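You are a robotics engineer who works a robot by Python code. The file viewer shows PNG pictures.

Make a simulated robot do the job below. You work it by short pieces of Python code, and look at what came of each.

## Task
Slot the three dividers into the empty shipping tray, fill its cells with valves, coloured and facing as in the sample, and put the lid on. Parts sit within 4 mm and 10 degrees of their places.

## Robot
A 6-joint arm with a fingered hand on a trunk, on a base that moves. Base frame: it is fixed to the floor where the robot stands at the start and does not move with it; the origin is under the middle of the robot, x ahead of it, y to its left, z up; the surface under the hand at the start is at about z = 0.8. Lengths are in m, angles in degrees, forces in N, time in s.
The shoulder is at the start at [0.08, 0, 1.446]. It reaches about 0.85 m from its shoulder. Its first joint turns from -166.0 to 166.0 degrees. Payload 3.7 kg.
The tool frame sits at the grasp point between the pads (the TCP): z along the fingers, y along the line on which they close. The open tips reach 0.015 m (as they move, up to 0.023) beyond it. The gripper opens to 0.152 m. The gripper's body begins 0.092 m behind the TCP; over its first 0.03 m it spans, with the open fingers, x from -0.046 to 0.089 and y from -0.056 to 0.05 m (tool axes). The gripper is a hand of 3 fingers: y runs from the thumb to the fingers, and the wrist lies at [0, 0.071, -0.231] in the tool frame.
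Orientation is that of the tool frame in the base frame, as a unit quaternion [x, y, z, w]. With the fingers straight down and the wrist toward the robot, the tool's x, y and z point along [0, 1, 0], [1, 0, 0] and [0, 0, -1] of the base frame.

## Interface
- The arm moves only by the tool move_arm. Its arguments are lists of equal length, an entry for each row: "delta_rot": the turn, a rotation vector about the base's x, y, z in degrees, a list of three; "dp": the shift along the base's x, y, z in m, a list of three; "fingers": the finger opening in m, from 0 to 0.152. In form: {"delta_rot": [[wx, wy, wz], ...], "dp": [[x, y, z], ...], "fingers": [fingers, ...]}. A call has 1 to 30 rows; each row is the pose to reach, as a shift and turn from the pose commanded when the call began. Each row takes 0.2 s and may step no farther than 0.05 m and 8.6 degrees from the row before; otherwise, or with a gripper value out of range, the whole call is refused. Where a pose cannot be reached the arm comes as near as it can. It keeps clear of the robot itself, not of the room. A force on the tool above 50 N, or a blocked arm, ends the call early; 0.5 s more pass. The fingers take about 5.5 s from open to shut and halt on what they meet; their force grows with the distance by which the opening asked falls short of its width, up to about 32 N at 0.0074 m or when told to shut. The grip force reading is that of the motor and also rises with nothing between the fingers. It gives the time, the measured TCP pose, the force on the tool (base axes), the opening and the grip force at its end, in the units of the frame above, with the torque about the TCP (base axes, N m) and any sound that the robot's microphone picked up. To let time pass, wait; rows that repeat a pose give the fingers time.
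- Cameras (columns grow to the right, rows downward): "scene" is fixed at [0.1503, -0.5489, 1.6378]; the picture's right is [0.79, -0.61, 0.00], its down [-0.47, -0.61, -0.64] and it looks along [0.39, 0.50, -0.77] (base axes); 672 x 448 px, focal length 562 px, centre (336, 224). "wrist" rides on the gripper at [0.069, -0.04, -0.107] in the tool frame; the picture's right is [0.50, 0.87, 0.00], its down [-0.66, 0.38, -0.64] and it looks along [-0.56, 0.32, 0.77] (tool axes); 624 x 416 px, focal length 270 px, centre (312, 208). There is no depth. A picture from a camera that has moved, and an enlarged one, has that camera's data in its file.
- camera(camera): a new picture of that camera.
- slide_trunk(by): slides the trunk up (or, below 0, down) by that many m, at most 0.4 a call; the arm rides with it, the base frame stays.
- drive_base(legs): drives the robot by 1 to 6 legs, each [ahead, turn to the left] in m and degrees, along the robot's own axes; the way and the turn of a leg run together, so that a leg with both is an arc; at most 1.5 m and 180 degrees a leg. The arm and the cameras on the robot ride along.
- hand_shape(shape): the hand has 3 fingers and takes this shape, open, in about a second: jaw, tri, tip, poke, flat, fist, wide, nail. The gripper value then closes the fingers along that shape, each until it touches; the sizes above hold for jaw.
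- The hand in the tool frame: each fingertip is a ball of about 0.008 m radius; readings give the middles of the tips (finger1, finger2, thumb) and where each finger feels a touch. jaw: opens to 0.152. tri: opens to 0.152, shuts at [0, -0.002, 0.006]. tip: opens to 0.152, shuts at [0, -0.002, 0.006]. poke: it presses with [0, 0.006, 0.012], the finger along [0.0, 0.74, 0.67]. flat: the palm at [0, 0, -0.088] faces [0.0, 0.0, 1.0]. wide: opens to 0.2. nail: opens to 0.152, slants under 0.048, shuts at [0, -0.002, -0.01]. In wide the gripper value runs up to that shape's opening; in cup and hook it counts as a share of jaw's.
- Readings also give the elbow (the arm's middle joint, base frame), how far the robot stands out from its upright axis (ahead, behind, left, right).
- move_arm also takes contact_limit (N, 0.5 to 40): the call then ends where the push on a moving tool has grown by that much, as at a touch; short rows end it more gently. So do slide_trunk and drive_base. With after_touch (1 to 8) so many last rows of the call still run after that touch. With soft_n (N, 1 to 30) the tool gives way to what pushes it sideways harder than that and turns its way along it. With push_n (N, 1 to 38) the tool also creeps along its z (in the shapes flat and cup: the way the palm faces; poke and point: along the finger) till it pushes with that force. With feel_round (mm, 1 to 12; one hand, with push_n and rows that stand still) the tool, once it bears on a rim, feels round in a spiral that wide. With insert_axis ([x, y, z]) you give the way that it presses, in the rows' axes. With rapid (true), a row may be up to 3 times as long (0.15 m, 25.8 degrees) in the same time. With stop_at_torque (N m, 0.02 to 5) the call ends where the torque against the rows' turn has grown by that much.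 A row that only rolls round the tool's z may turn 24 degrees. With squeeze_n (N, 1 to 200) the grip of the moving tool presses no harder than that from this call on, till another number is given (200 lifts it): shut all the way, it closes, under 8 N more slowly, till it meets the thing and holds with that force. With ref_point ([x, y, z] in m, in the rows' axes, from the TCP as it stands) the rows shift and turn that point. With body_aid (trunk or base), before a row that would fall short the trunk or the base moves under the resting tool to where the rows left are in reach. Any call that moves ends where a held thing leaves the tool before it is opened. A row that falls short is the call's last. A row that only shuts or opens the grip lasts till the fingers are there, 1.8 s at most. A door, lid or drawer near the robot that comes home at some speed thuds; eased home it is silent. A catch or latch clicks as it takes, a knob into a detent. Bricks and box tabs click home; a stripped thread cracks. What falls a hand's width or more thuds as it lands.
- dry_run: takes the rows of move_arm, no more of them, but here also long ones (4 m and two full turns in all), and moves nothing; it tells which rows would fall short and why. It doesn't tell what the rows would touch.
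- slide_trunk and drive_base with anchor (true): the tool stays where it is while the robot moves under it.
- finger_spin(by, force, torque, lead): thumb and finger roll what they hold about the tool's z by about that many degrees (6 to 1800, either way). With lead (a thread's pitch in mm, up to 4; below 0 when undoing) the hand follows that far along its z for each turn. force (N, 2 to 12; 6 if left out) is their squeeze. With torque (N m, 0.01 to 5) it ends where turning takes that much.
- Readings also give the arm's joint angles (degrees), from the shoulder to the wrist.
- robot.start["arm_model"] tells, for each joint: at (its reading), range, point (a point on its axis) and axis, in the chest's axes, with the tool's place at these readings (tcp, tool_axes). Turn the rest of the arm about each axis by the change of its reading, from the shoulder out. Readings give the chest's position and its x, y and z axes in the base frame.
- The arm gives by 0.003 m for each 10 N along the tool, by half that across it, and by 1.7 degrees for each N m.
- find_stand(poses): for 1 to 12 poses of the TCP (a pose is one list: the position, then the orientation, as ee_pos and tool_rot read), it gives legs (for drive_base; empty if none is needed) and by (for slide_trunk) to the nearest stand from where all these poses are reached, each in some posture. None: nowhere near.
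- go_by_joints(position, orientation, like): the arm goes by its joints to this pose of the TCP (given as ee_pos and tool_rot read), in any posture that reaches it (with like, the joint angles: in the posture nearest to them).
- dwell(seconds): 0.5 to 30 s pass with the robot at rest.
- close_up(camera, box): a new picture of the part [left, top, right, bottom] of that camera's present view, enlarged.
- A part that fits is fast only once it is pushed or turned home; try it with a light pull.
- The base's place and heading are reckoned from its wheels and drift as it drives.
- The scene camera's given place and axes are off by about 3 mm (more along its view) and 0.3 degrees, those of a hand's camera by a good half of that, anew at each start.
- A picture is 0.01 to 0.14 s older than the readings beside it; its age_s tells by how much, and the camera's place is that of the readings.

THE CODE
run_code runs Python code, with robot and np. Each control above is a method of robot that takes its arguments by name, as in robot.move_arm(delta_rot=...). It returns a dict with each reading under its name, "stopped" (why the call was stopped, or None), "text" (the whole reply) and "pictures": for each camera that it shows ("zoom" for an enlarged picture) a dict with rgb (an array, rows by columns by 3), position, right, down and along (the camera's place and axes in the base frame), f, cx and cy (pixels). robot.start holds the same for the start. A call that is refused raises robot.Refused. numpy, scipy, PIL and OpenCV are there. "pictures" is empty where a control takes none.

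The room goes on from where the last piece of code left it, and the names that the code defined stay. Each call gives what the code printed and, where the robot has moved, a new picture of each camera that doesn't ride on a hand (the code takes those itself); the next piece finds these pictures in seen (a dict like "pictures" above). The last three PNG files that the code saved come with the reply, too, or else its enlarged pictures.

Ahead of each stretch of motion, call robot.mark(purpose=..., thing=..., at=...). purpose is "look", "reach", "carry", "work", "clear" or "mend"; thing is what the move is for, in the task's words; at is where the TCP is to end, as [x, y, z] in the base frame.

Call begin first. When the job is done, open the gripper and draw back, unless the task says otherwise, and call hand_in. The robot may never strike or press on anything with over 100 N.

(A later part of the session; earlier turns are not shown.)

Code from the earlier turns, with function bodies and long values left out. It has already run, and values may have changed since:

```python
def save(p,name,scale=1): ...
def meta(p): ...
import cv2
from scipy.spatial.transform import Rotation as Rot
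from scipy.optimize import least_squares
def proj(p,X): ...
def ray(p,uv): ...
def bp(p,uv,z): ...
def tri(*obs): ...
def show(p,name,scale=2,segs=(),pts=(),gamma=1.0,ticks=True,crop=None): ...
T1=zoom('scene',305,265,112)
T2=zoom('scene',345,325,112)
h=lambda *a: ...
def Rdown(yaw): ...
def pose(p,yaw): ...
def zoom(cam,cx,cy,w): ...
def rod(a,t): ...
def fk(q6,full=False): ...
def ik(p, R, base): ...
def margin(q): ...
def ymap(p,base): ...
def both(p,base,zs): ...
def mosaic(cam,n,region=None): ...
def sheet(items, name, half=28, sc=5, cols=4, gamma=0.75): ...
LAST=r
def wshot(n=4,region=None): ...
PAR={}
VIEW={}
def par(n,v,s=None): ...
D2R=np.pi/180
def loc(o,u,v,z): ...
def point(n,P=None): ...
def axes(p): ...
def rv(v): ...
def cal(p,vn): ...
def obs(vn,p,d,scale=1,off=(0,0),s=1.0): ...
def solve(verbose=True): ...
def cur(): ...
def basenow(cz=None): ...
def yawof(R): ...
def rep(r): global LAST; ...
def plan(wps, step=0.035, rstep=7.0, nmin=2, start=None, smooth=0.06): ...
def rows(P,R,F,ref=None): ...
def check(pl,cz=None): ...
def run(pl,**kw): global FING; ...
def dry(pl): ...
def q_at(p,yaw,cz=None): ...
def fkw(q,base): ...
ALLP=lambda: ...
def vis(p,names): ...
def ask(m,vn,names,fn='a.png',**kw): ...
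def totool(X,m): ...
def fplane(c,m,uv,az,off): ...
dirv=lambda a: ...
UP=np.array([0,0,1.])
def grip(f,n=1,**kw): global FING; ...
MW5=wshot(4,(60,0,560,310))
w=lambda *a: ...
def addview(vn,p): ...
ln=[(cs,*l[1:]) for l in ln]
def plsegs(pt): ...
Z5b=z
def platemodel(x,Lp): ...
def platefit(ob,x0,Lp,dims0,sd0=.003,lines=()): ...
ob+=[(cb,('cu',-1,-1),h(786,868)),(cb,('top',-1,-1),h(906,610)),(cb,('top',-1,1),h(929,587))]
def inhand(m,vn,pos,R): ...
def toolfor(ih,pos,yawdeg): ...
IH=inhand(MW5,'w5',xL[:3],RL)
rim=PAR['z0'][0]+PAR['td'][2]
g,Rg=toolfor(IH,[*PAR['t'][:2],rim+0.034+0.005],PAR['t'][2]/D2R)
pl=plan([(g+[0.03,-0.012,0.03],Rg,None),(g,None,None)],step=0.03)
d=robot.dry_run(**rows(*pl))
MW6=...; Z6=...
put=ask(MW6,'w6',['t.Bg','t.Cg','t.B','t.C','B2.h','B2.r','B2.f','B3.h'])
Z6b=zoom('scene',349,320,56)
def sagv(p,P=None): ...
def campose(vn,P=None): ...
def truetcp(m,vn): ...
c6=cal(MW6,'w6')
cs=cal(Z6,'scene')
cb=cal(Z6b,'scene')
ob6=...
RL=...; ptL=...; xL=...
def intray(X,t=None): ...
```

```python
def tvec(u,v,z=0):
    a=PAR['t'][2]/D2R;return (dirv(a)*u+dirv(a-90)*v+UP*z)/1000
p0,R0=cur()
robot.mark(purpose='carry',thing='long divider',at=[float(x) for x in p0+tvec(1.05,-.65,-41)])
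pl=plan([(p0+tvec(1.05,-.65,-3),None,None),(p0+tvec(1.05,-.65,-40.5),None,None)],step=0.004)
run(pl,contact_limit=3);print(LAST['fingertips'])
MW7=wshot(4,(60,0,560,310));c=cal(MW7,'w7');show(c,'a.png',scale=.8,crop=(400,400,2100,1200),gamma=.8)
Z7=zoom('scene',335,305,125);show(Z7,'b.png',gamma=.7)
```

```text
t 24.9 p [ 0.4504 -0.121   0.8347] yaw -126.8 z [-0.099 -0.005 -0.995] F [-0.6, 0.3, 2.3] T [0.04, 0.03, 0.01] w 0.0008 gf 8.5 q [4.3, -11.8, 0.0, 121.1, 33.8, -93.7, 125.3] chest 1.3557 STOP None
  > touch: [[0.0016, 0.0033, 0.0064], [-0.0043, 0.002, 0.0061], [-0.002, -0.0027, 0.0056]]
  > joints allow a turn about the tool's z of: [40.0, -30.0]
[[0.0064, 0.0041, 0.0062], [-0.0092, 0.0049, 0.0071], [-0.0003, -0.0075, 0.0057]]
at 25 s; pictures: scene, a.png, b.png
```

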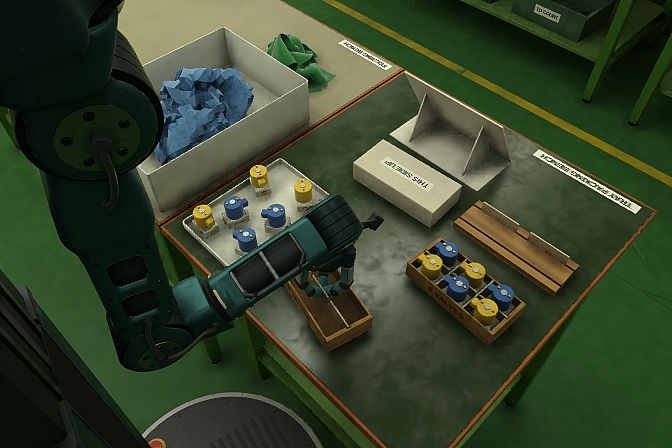

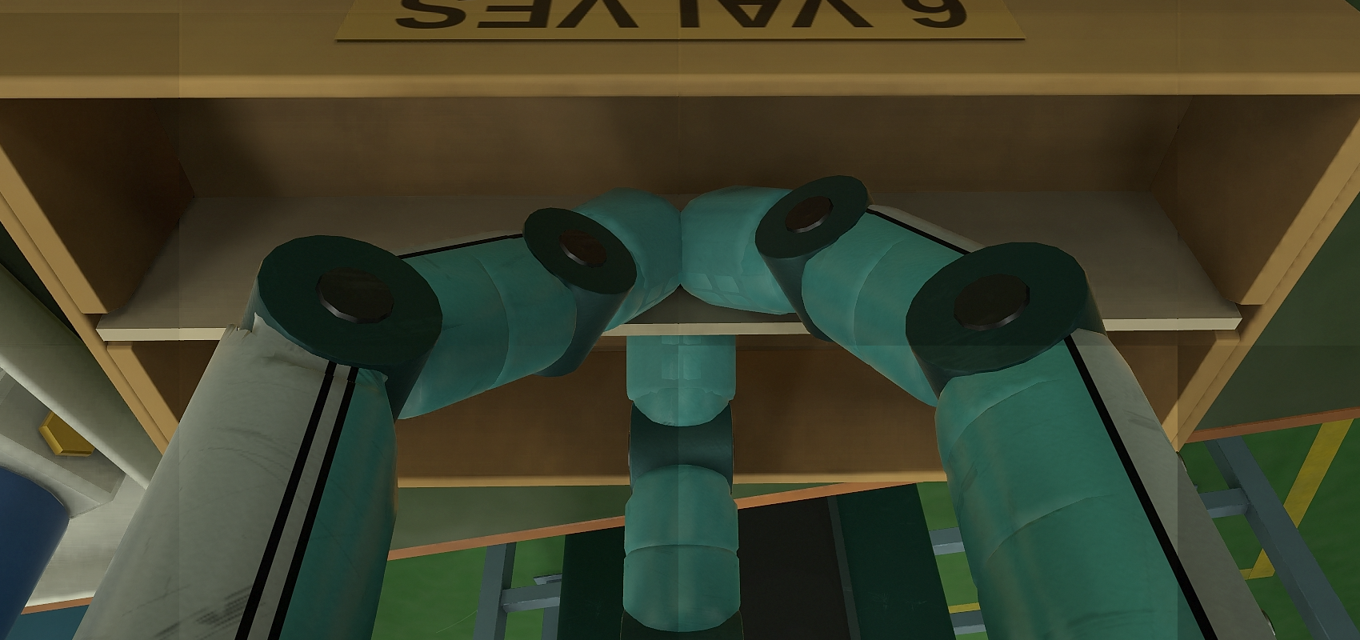

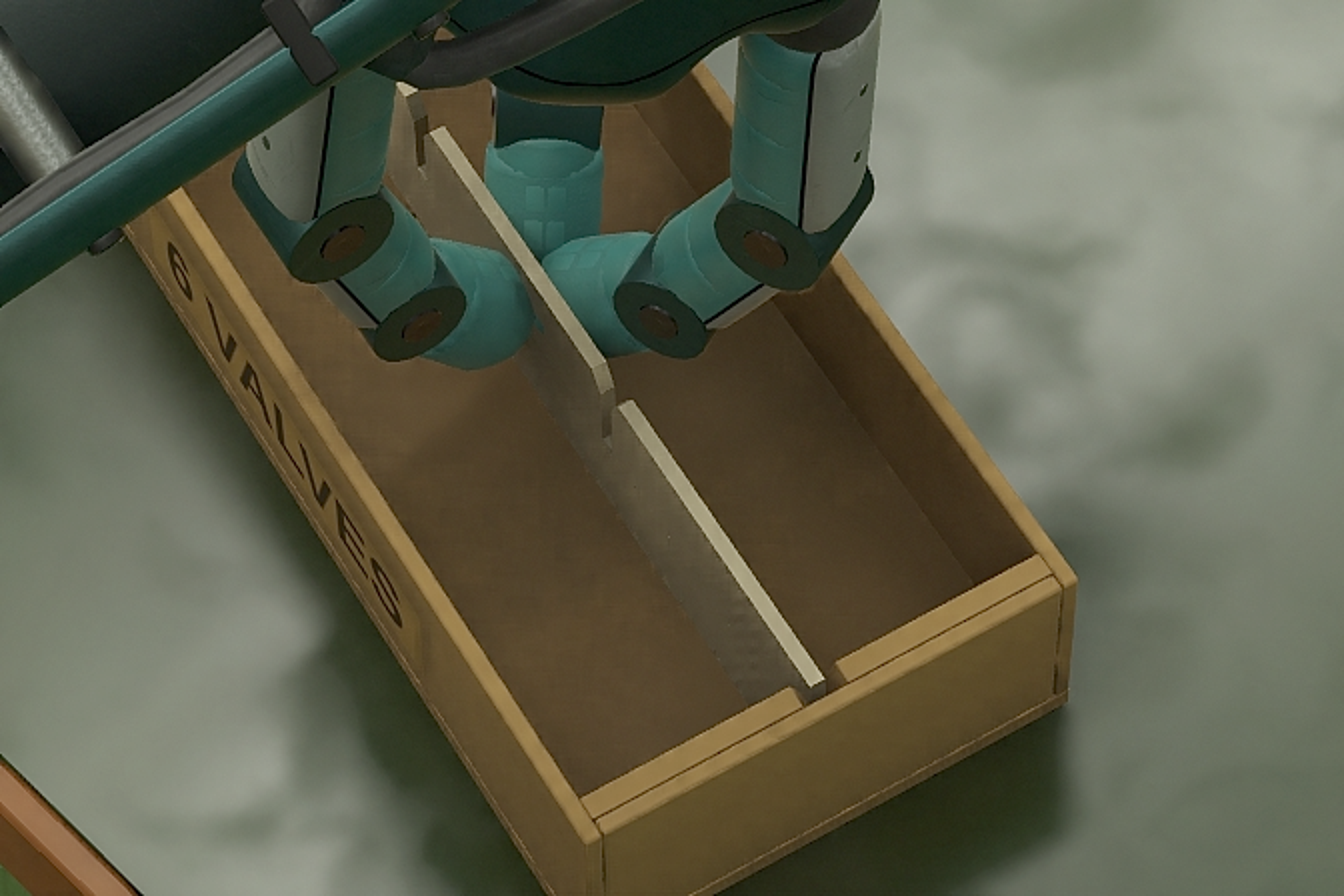

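```python
p0,R0=cur()
robot.mark(purpose='clear',thing='long divider',at=[float(x) for x in p0+UP*.04])
grip(0.02)
MW8=wshot(4,(60,0,560,310));show(MW8,'a.png',scale=.8,crop=(400,400,2100,1200),gamma=.8)
for cz in (1.356,1.33,1.31,1.29):
    print(cz,'S1',q_at([.8035,-.2015,.84],-173.4,cz),q_at([.8035,-.2015,.89],-173.4,cz),'S2',q_at([.815,-.305,.84],-173.4,cz))
```

```text
t 25.9 p [ 0.4494 -0.1201  0.8331] yaw -126.8 z [-0.099 -0.005 -0.995] F [0.1, -0.1, -0.2] T [0.01, -0.01, -0.03] w 0.0199 gf 0.0 q [4.3, -11.9, 0.0, 121.1, 33.8, -93.6, 125.2] chest 1.3557 STOP None
  > mean force: [-0.11, 0.2, 0.35]
  > joints allow a turn about the tool's z of: [40.0, -30.0]
tips [[0.016, 0.0081, 0.0069], [-0.0162, 0.009, 0.0061], [-0.0006, -0.0189, 0.0059]]
1.356 S1 [  2.  47.  33.  14. -42. 158.] [  2.  44.  50.  11. -56. 162.] S2 None
1.33 S1 [  2.  45.  44.  12. -50. 161.] [  2.  44.  56.  11. -61. 164.] S2 None
1.31 S1 [  2.  44.  49.  11. -55. 162.] [  2.  44.  60.  10. -65. 164.] S2 None
1.29 S1 [  2.  44.  54.  11. -59. 163.] [  2.  45.  63.  10. -69. 165.] S2 [ 13.  57.  28.  21. -49. 146.]
at 26 s; pictures: scene, a.png
```

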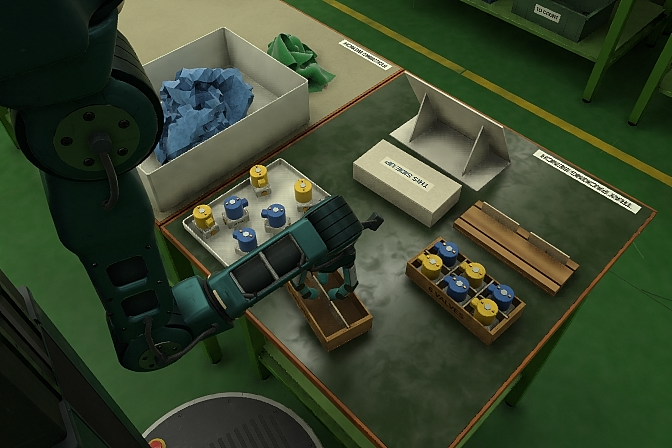

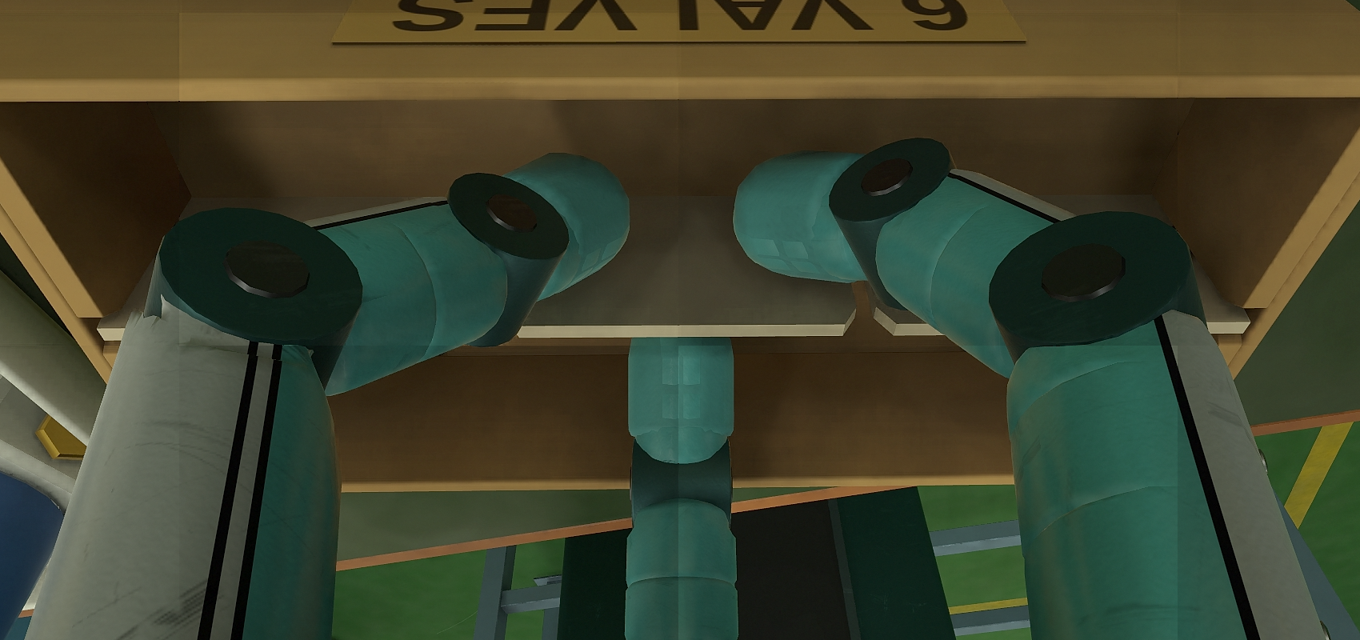

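```python
def onplane(c,uv,X0,n):
    r_=ray(c,np.array(uv,float));return c['position']+r_*(((X0-c['position'])@n)/(r_@n))
X=onplane(cal(Z6,'scene'),h(538,194),ptL(('top',1,-1)),RL[:,1]);print('poke in plate frame',(X-xL[:3])@RL*1000)
def s3(n):return np.array([*PAR[n][:2],PAR['z0'][0]+PAR['dd'][4]])
def shortgrasp(n):
    a=PAR[n][2]/D2R;g=s3(n)+0.0205*dirv(a)+0.0048*dirv(a+90)+UP*(0.0062-0.0052);return g-sagv(g),Rdown(a+90)
g,Rg=shortgrasp('S1');print(g)
p0,R0=cur()
pl=plan([(p0+UP*.028,None,None),(p0+[.06,-.012,.066],Rdown(-133),None),(g+[-.06,0,.058],Rg,0.028),(g+UP*.022,None,None)],step=0.028);check(pl);dry(pl);print(pl[0])
```

```text
poke in plate frame [ -8.0286   1.2535 -11.4111]
[ 0.8015 -0.1812  0.841 ]
rows 17 min [  -0.  -12.   46.    9. -100.  127.] max [  5.  44. 129.  34. -50. 166.] maxstep [ 1.  5. 12.  3.  7.  5.] end [ -0.  44.  46.  10. -50. 164.]
every row is in reach
fingertips at the last pose, as now bent (base frame): [[0.796, -0.199, 0.857], [0.792, -0.167, 0.857], [0.822, -0.18, 0.857]]
[[ 0.4494 -0.1201  0.8432]
 [ 0.4494 -0.1201  0.8605]
 [ 0.4621 -0.1226  0.8803]
 [ 0.4904 -0.1283  0.8954]
 [ 0.5171 -0.1337  0.8991]
 [ 0.5423 -0.1398  0.8991]
 [ 0.5687 -0.1468  0.8991]
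 [ 0.5959 -0.1542  0.8991]
 [ 0.6235 -0.1616  0.8991]
 [ 0.6511 -0.1685  0.8991]
 [ 0.6785 -0.1743  0.8991]
 [ 0.7053 -0.1786  0.899 ]
 [ 0.731  -0.1809  0.899 ]
 [ 0.7554 -0.1812  0.8961]
 [ 0.7788 -0.1812  0.8815]
 [ 0.794  -0.1812  0.869 ]
 [ 0.8015 -0.1812  0.863 ]]
at 26 s; pictures: scene
```

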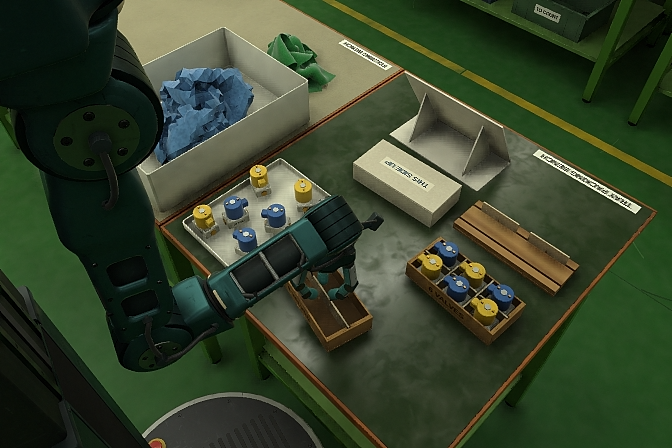

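```python
g=g-UP*.0005
pl=plan([(p0+UP*.028,None,None),(p0+[.06,-.012,.066],Rdown(-133),None),(g+[-.06,0,.058],Rg,0.028),(g+UP*.024,None,None),(g,None,None)],step=0.026)
robot.mark(purpose='reach',thing='first short divider',at=g.tolist())
run(pl);print(LAST['fingertips'],g)
MW9=wshot(4,(160,0,460,310));c=cal(MW9,'w9');show(c,'a.png',scale=1,crop=(624,200,1872,1200),gamma=.8,pts=vis(c,ALLP()))
TA=zoom('scene',322,295,170);show(TA,'b.png',gamma=.7)
```

```text
t 30.2 p [ 0.8027 -0.1816  0.8402] yaw -173.5 z [ 0.    -0.006 -1.   ] F [-0.1, 1.1, 0.2] T [-0.02, 0.01, 0.04] w 0.0263 gf 0.1 q [0.0, 45.6, 0.0, 36.6, 11.1, -43.3, 162.2] chest 1.3557 STOP None
  > joints allow a turn about the tool's z of: [0.0, -20.0]
[[0.019, 0.0107, 0.0053], [-0.0189, 0.0109, 0.0073], [-0.0005, -0.0221, 0.0056]] [ 0.8015 -0.1812  0.8405]
at 30 s; pictures: scene, a.png, b.png
```

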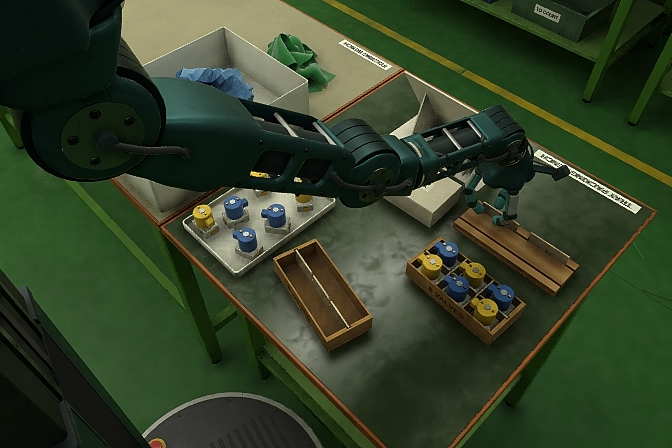

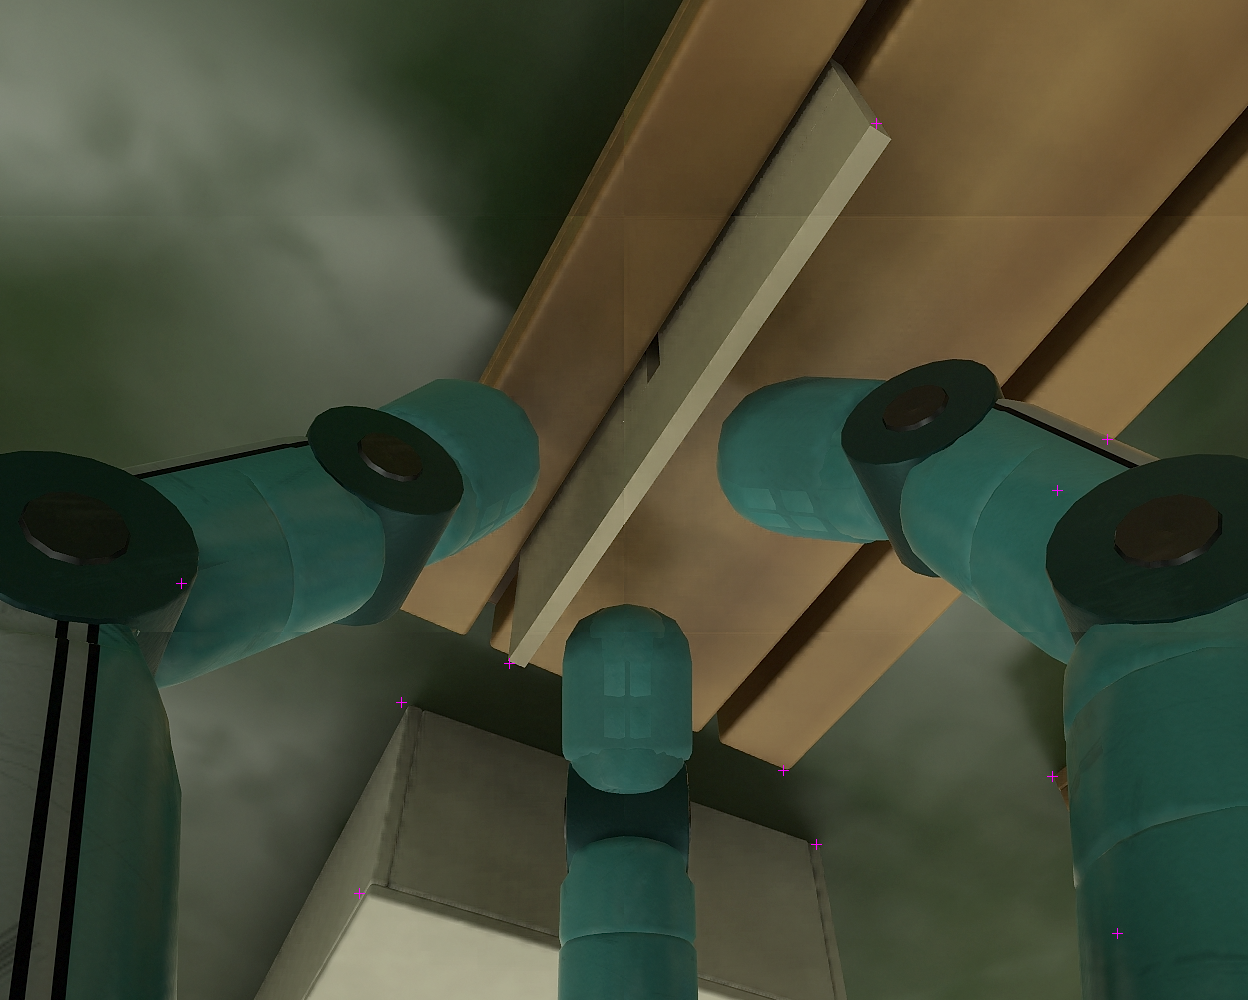

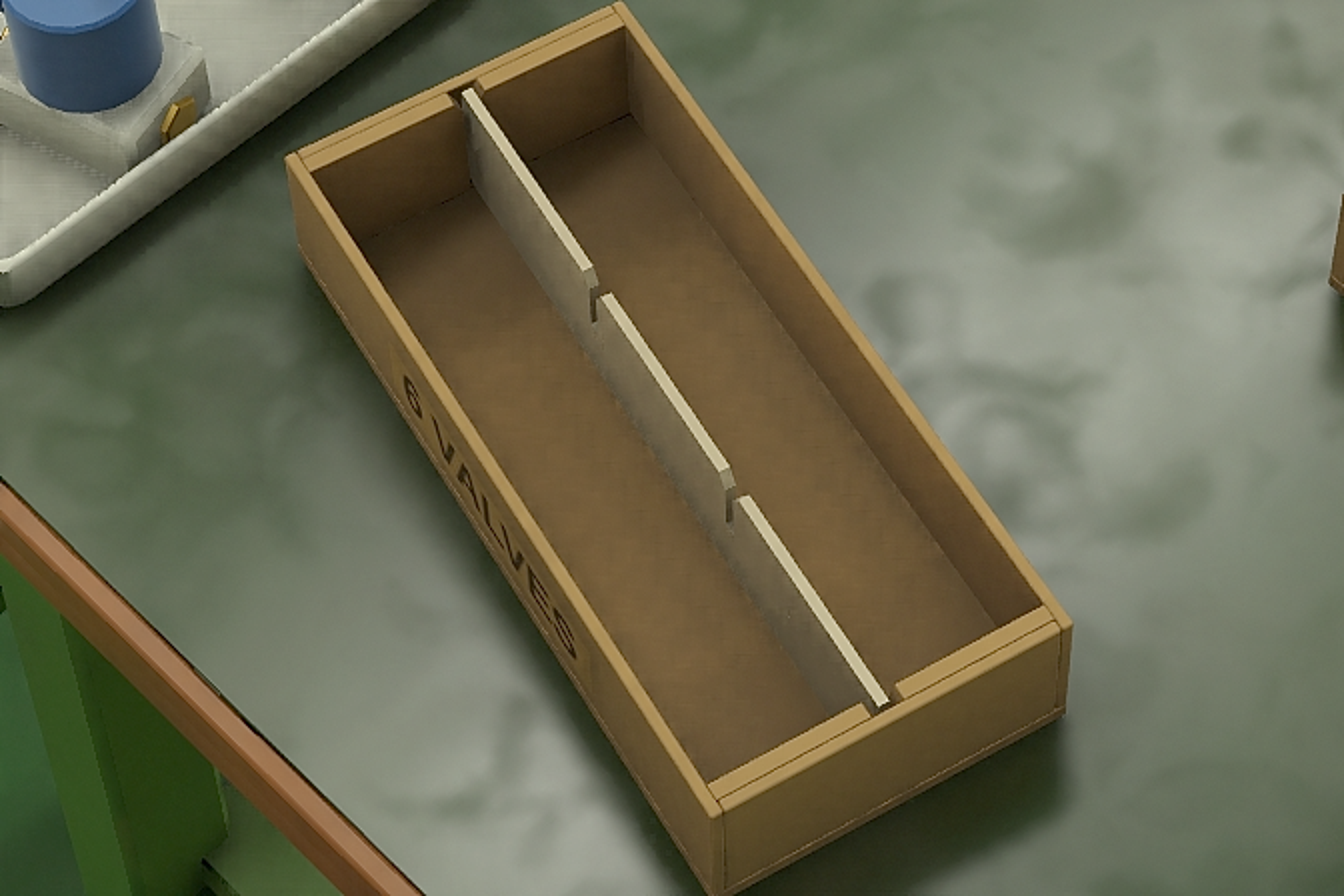

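```python
obs('w9',MW9,{'S1.1':(880,132),'S1.0':(517,665),'lid.Cb':(409,704),'lid.Db':(821,844),'lid.C':(370,884)},1,(624,200))
def gray(p):return cv2.GaussianBlur(cv2.cvtColor(np.asarray(p['rgb']).astype(np.uint8),cv2.COLOR_RGB2GRAY).astype(np.float32),(0,0),.8)
def track(pa,pb,uv,hw=14,sr=25):
    a,b=gray(pa),gray(pb);x,y=np.round(uv).astype(int)
    m=cv2.matchTemplate(b[y-hw-sr:y+hw+sr+1,x-hw-sr:x+hw+sr+1],a[y-hw:y+hw+1,x-hw:x+hw+1],cv2.TM_CCOEFF_NORMED)
    j,i=np.unravel_index(m[1:-1,1:-1].argmax(),m[1:-1,1:-1].shape);i+=1;j+=1
    sub=lambda l,c,r:.5*(l-r)/(l-2*c+r)
    return uv+[i-sr+sub(*m[j,i-1:i+2]),j-sr+sub(*m[j-1:j+2,i])],float(m[j,i])
TP1={'A':(284,368),'B':(797,130)};TP2={'C':(1002,357),'D':(452,655),'Db':(456,785),'Cb':(991,496)}
def traynow():
    a=zoom('scene',305,265,112);b=zoom('scene',345,325,112);X0=[];X1=[]
    for pa,pb,D in((T1,a,TP1),(T2,b,TP2)):
        c=cal(pa,'scene')
        for k,uv in D.items():
            u2,q=track(pa,pb,h(*uv));z=point('t.'+k)[2]
            if q>.88:X0.append(bp(c,h(*uv),z)[:2]);X1.append(bp(c,u2,z)[:2]);print(k,((X1[-1]-X0[-1])*1000).round(2),round(q,2),end='; ')
    X0=np.array(X0);X1=np.array(X1);t=PAR['t']
    s=least_squares(lambda x:((X0-t[:2])@rv([0,0,x[2]])[:2,:2].T+t[:2]+x[:2]-X1).ravel()*1000,[0,0,0]).x
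    print('\ntray shift',(s[:2]*1000).round(2),round(s[2]/D2R,2));return s,a,b
solve(['he','sag','z0','td','t','S1','S2','dd','v_w9'])
dT,TA1,TA2=traynow()
p,Rt=truetcp(MW9,'w9');print('plate in tool',Rt.inv().apply(s3('S1')-p),Rt.inv().apply(point('S1.0')-p))
show(TA1,'a.png',gamma=.7);show(TA2,'b.png',gamma=.7)
```

```text
rms 0.55 [('w3', 'L.2', array([3.3, 0.6])), ('w9', 'lid.C', array([-1. ,  3.1]))]
he [-0.38  0.18 -3.34 -0.07  0.11 -0.05] +- [0.35 0.85 1.02 0.06 0.08 0.08]
sag [-1.1   3.48 -0.11 -0.47] +- [2.36 4.23 2.41 2.73]
z0 [798.88] +- [1.27]
td [190.12  86.54  37.57 176.78   7.97] +- [0.5  0.26 0.29 0.48 0.17]
t [ 444.46 -122.18   82.95] +- [0.51 0.51 0.1 ]
S1 [ 808.24 -200.43   96.67] +- [0.74 0.45 0.13]
S2 [ 820.18 -303.79   96.73] +- [0.8  0.52 0.15]
dd [181.1   79.55  29.89   8.05  39.76] +- [0.47 0.23 0.09 0.11 0.26]
v_w9 [ 0.51 -0.15  0.41  0.03 -0.03 -0.06] +- [0.39 0.36 0.41 0.08 0.08 0.07]
A [0.64 0.07] 1.0; B [0.71 0.06] 0.98; D [0.81 0.12] 0.98; Cb [0.78 0.11] 0.88; 
tray shift [0.74 0.09] 0.03
plate in tool [ 0.0192 -0.0028  0.0015] [-0.0205 -0.0026  0.0013]
at 30 s; pictures: a.png, b.png
```

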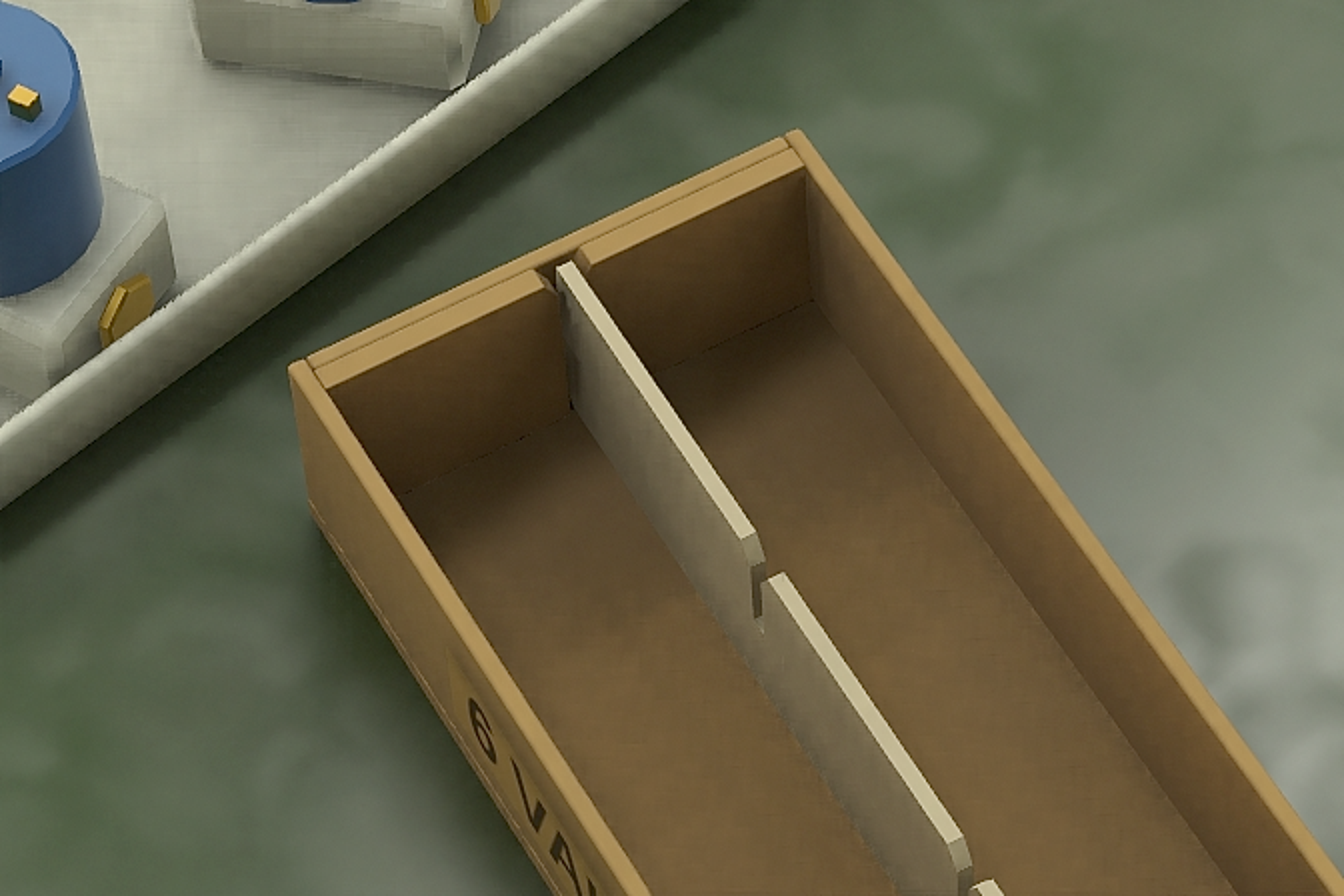

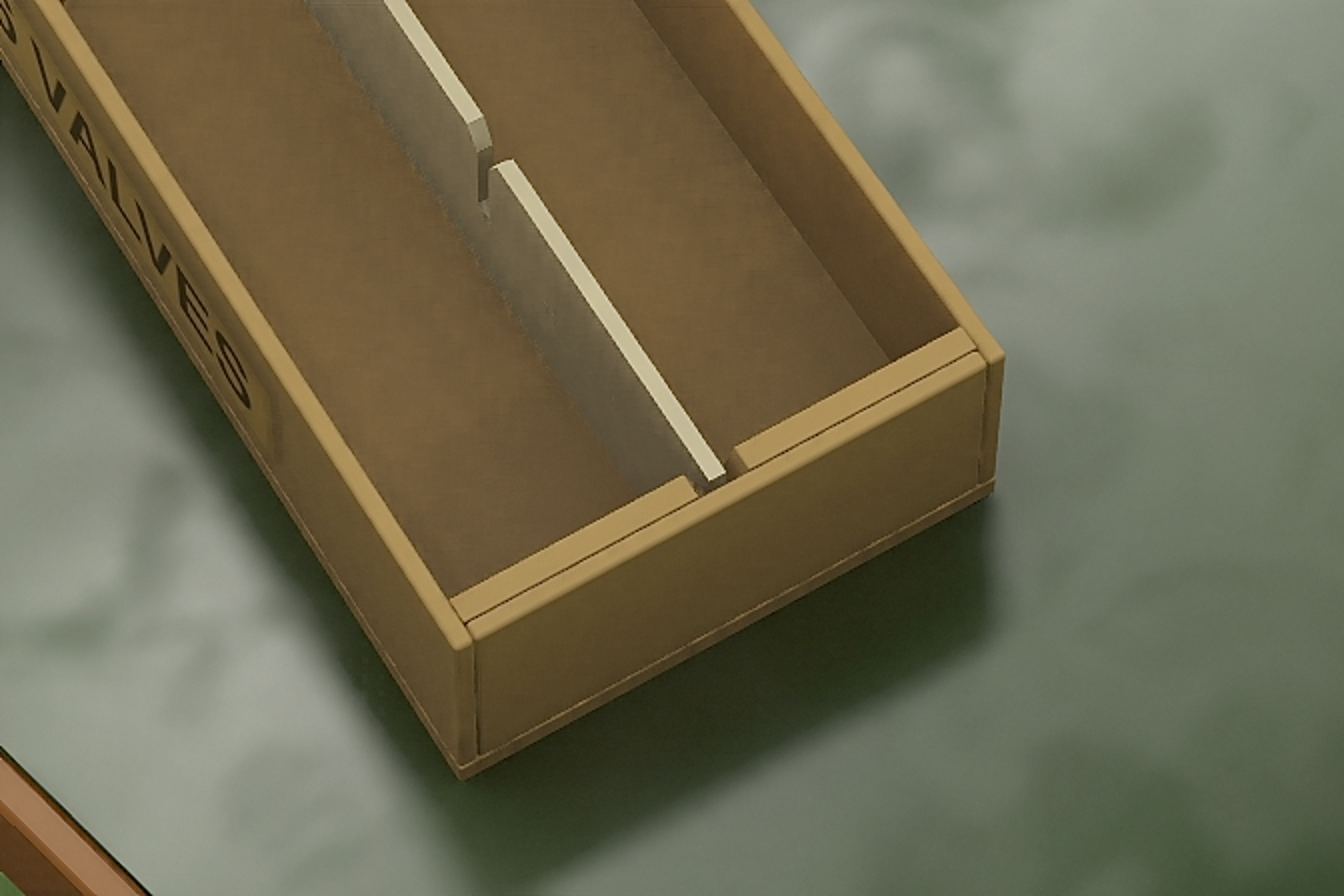

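```python
p0,R0=cur();d=R0.apply([-0.0013,0.0022,0.0010])
r=rep(robot.move_arm(dp=[d.tolist()]*2,delta_rot=[[0,0,0]]*2,fingers=[0.024,0.0],squeeze_n=8));FING=0.0;print(r['fingertips'])
MW10=wshot(4,(160,0,460,310));show(MW10,'a.png',scale=.8,crop=(624,200,1872,1100),gamma=.8)
show(zoom('scene',497,215,90),'b.png',gamma=.7,scale=1.5)
```

```text
t 32.1 p [ 0.7996 -0.1814  0.84  ] yaw -173.5 z [ 0.003 -0.005 -1.   ] F [0.3, 0.1, -0.6] T [-0.02, -0.01, -0.02] w 0.0029 gf 8.2 q [-0.1, 44.9, 0.0, 37.9, 10.9, -43.7, 162.5] chest 1.3557 STOP None
  > touch: [-, [-0.0033, 0.0002, 0.0059], [0.0002, -0.0048, 0.0059]]
  > joints allow a turn about the tool's z of: [0.0, -20.0]
[[0.0072, 0.0041, 0.0057], [-0.006, 0.0033, 0.0065], [0.0, -0.0115, 0.0061]]
at 32 s; pictures: scene, a.png, b.png
```

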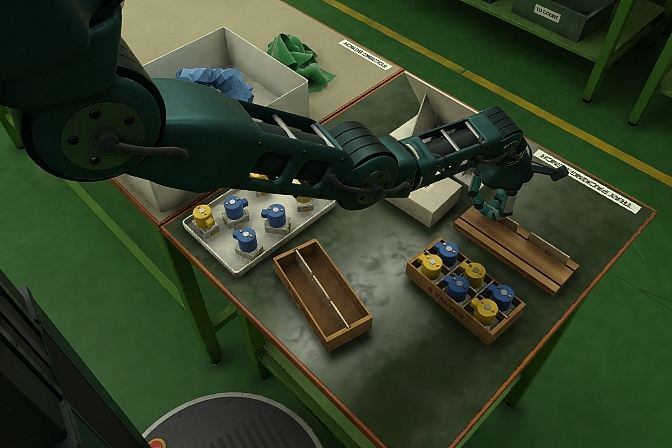

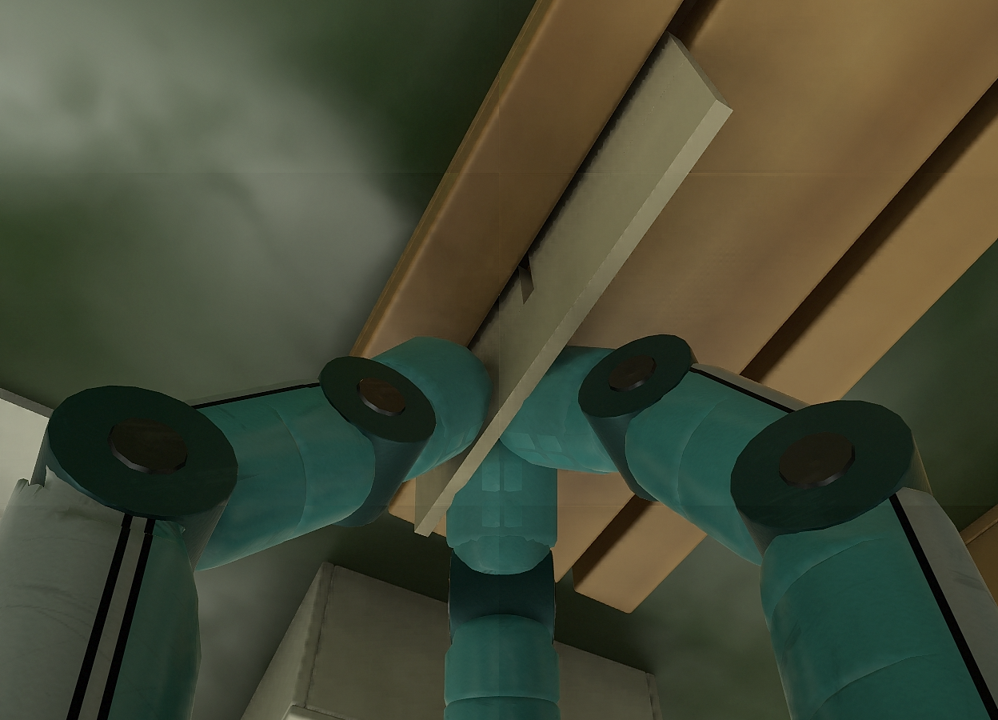

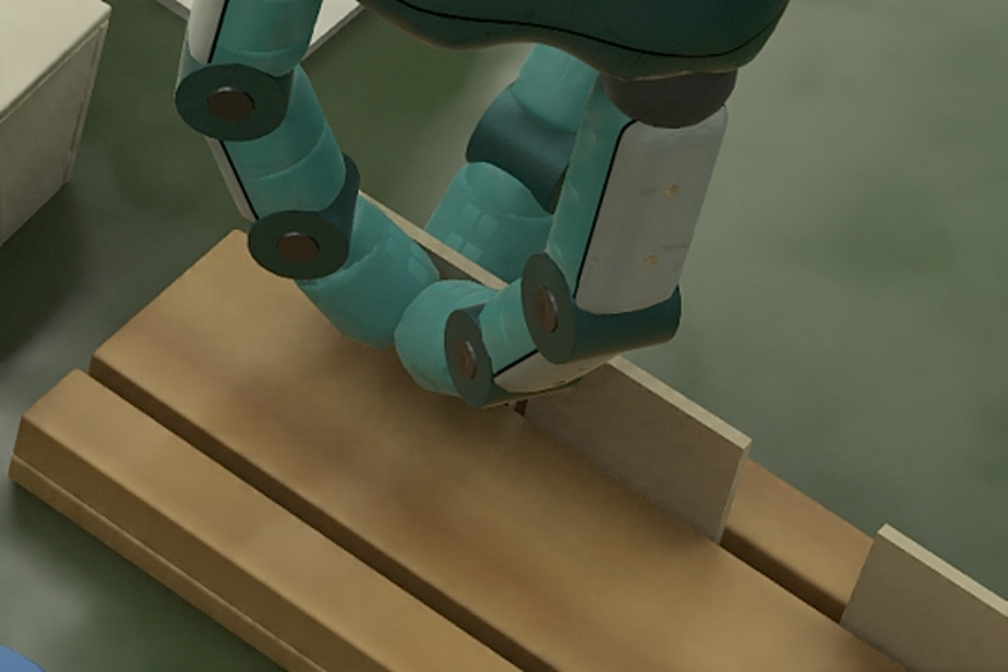

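```python
robot.mark(purpose='carry',thing='first short divider',at=[0.428,-0.095,0.846])
r=rep(robot.move_arm(dp=[[0,0,0],[0,0,.003],[0,0,.009]],delta_rot=[[0,0,0]]*3,fingers=[0,0,0],squeeze_n=15));print(r['fingertips'])
MW10=wshot(4,(160,0,460,310));show(MW10,'a.png',scale=.8,crop=(624,200,1872,1100),gamma=.8)
show(zoom('scene',497,215,90),'b.png',gamma=.7,scale=1.5)
```

```text
t 33.2 p [ 0.7996 -0.1814  0.8497] yaw -173.5 z [ 0.003 -0.005 -1.   ] F [0.9, -0.2, 0.0] T [0.0, -0.03, 0.0] w 0.0027 gf 15.0 q [-0.2, 44.0, 0.0, 41.7, 10.3, -46.6, 163.3] chest 1.3557 STOP None
  > touch: [-, -, [-0.0002, -0.0051, 0.0061]]
  > joints allow a turn about the tool's z of: [0.0, -30.0]
[[0.0059, 0.004, 0.0051], [-0.0058, 0.0032, 0.0065], [0.0, -0.0115, 0.0061]]
at 33 s; pictures: scene, a.png, b.png
```

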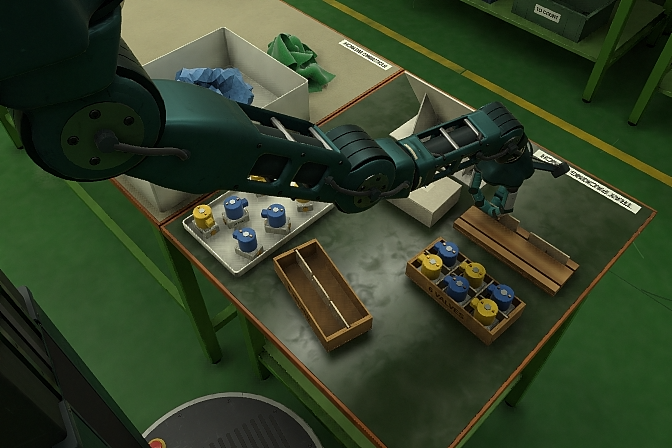

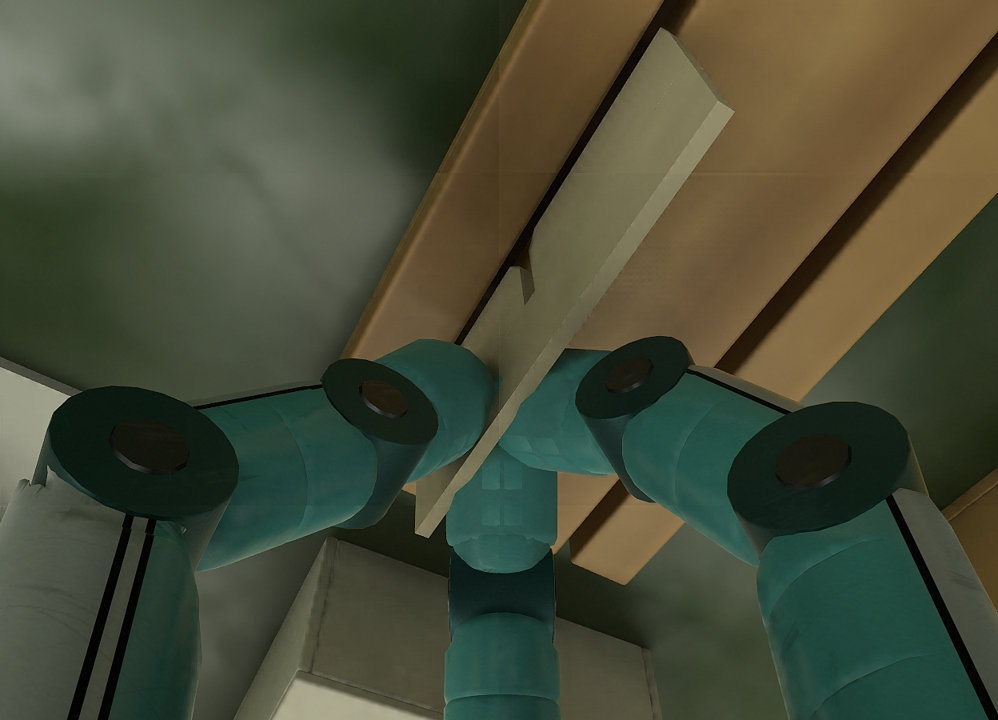

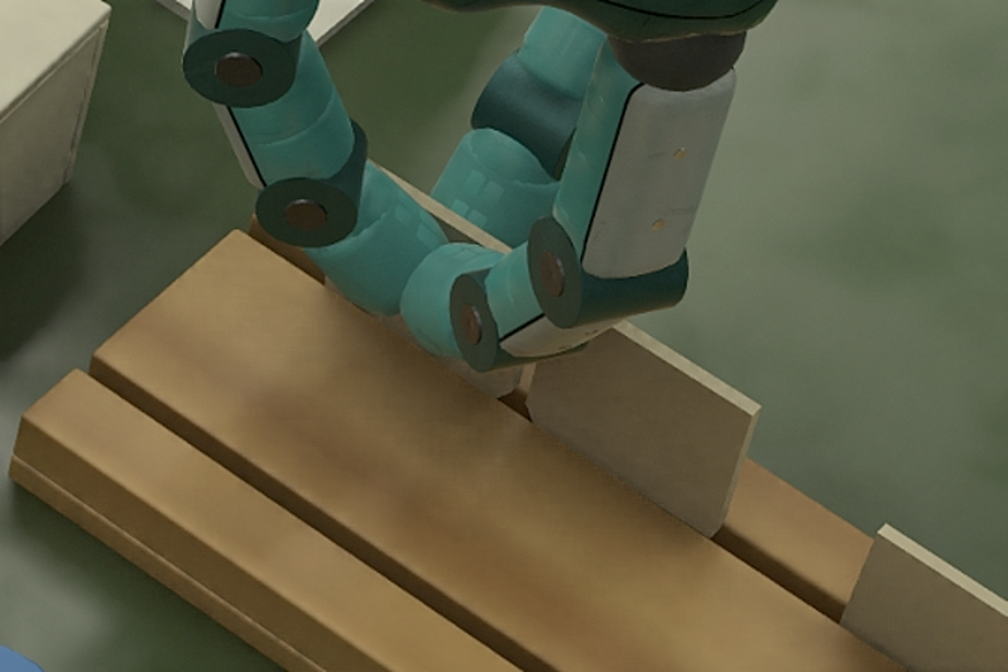

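```python
rep(robot.slide_trunk(by=0.075));print(LAST['fingertips'])
MW11=wshot(4,(0,0,624,310));c=cal(MW11,'w11');show(c,'a.png',scale=1.5,crop=(900,150,1700,950),gamma=.8)
Z11=zoom('scene',515,192,75);show(Z11,'b.png',gamma=.7)
show(c,'c.png',scale=.5,crop=(0,0,2496,1248),gamma=.8,pts=vis(c,ALLP()))
```

```text
t 34.6 p [ 0.8009 -0.1825  0.9238] yaw -173.5 z [ 0.003 -0.005 -1.   ] F [-0.5, -0.2, -0.3] T [0.02, -0.01, 0.01] w 0.0027 gf 14.8 q [-0.1, 44.1, 0.0, 41.2, 10.4, -46.3, 163.1] chest 1.4311 STOP None
  > touch: [-, -, [-0.0003, -0.0045, 0.0061]]
[[0.0059, 0.004, 0.0051], [-0.0058, 0.0032, 0.0065], [0.0, -0.0115, 0.0061]]
at 35 s; pictures: scene, a.png, b.png, c.png
```

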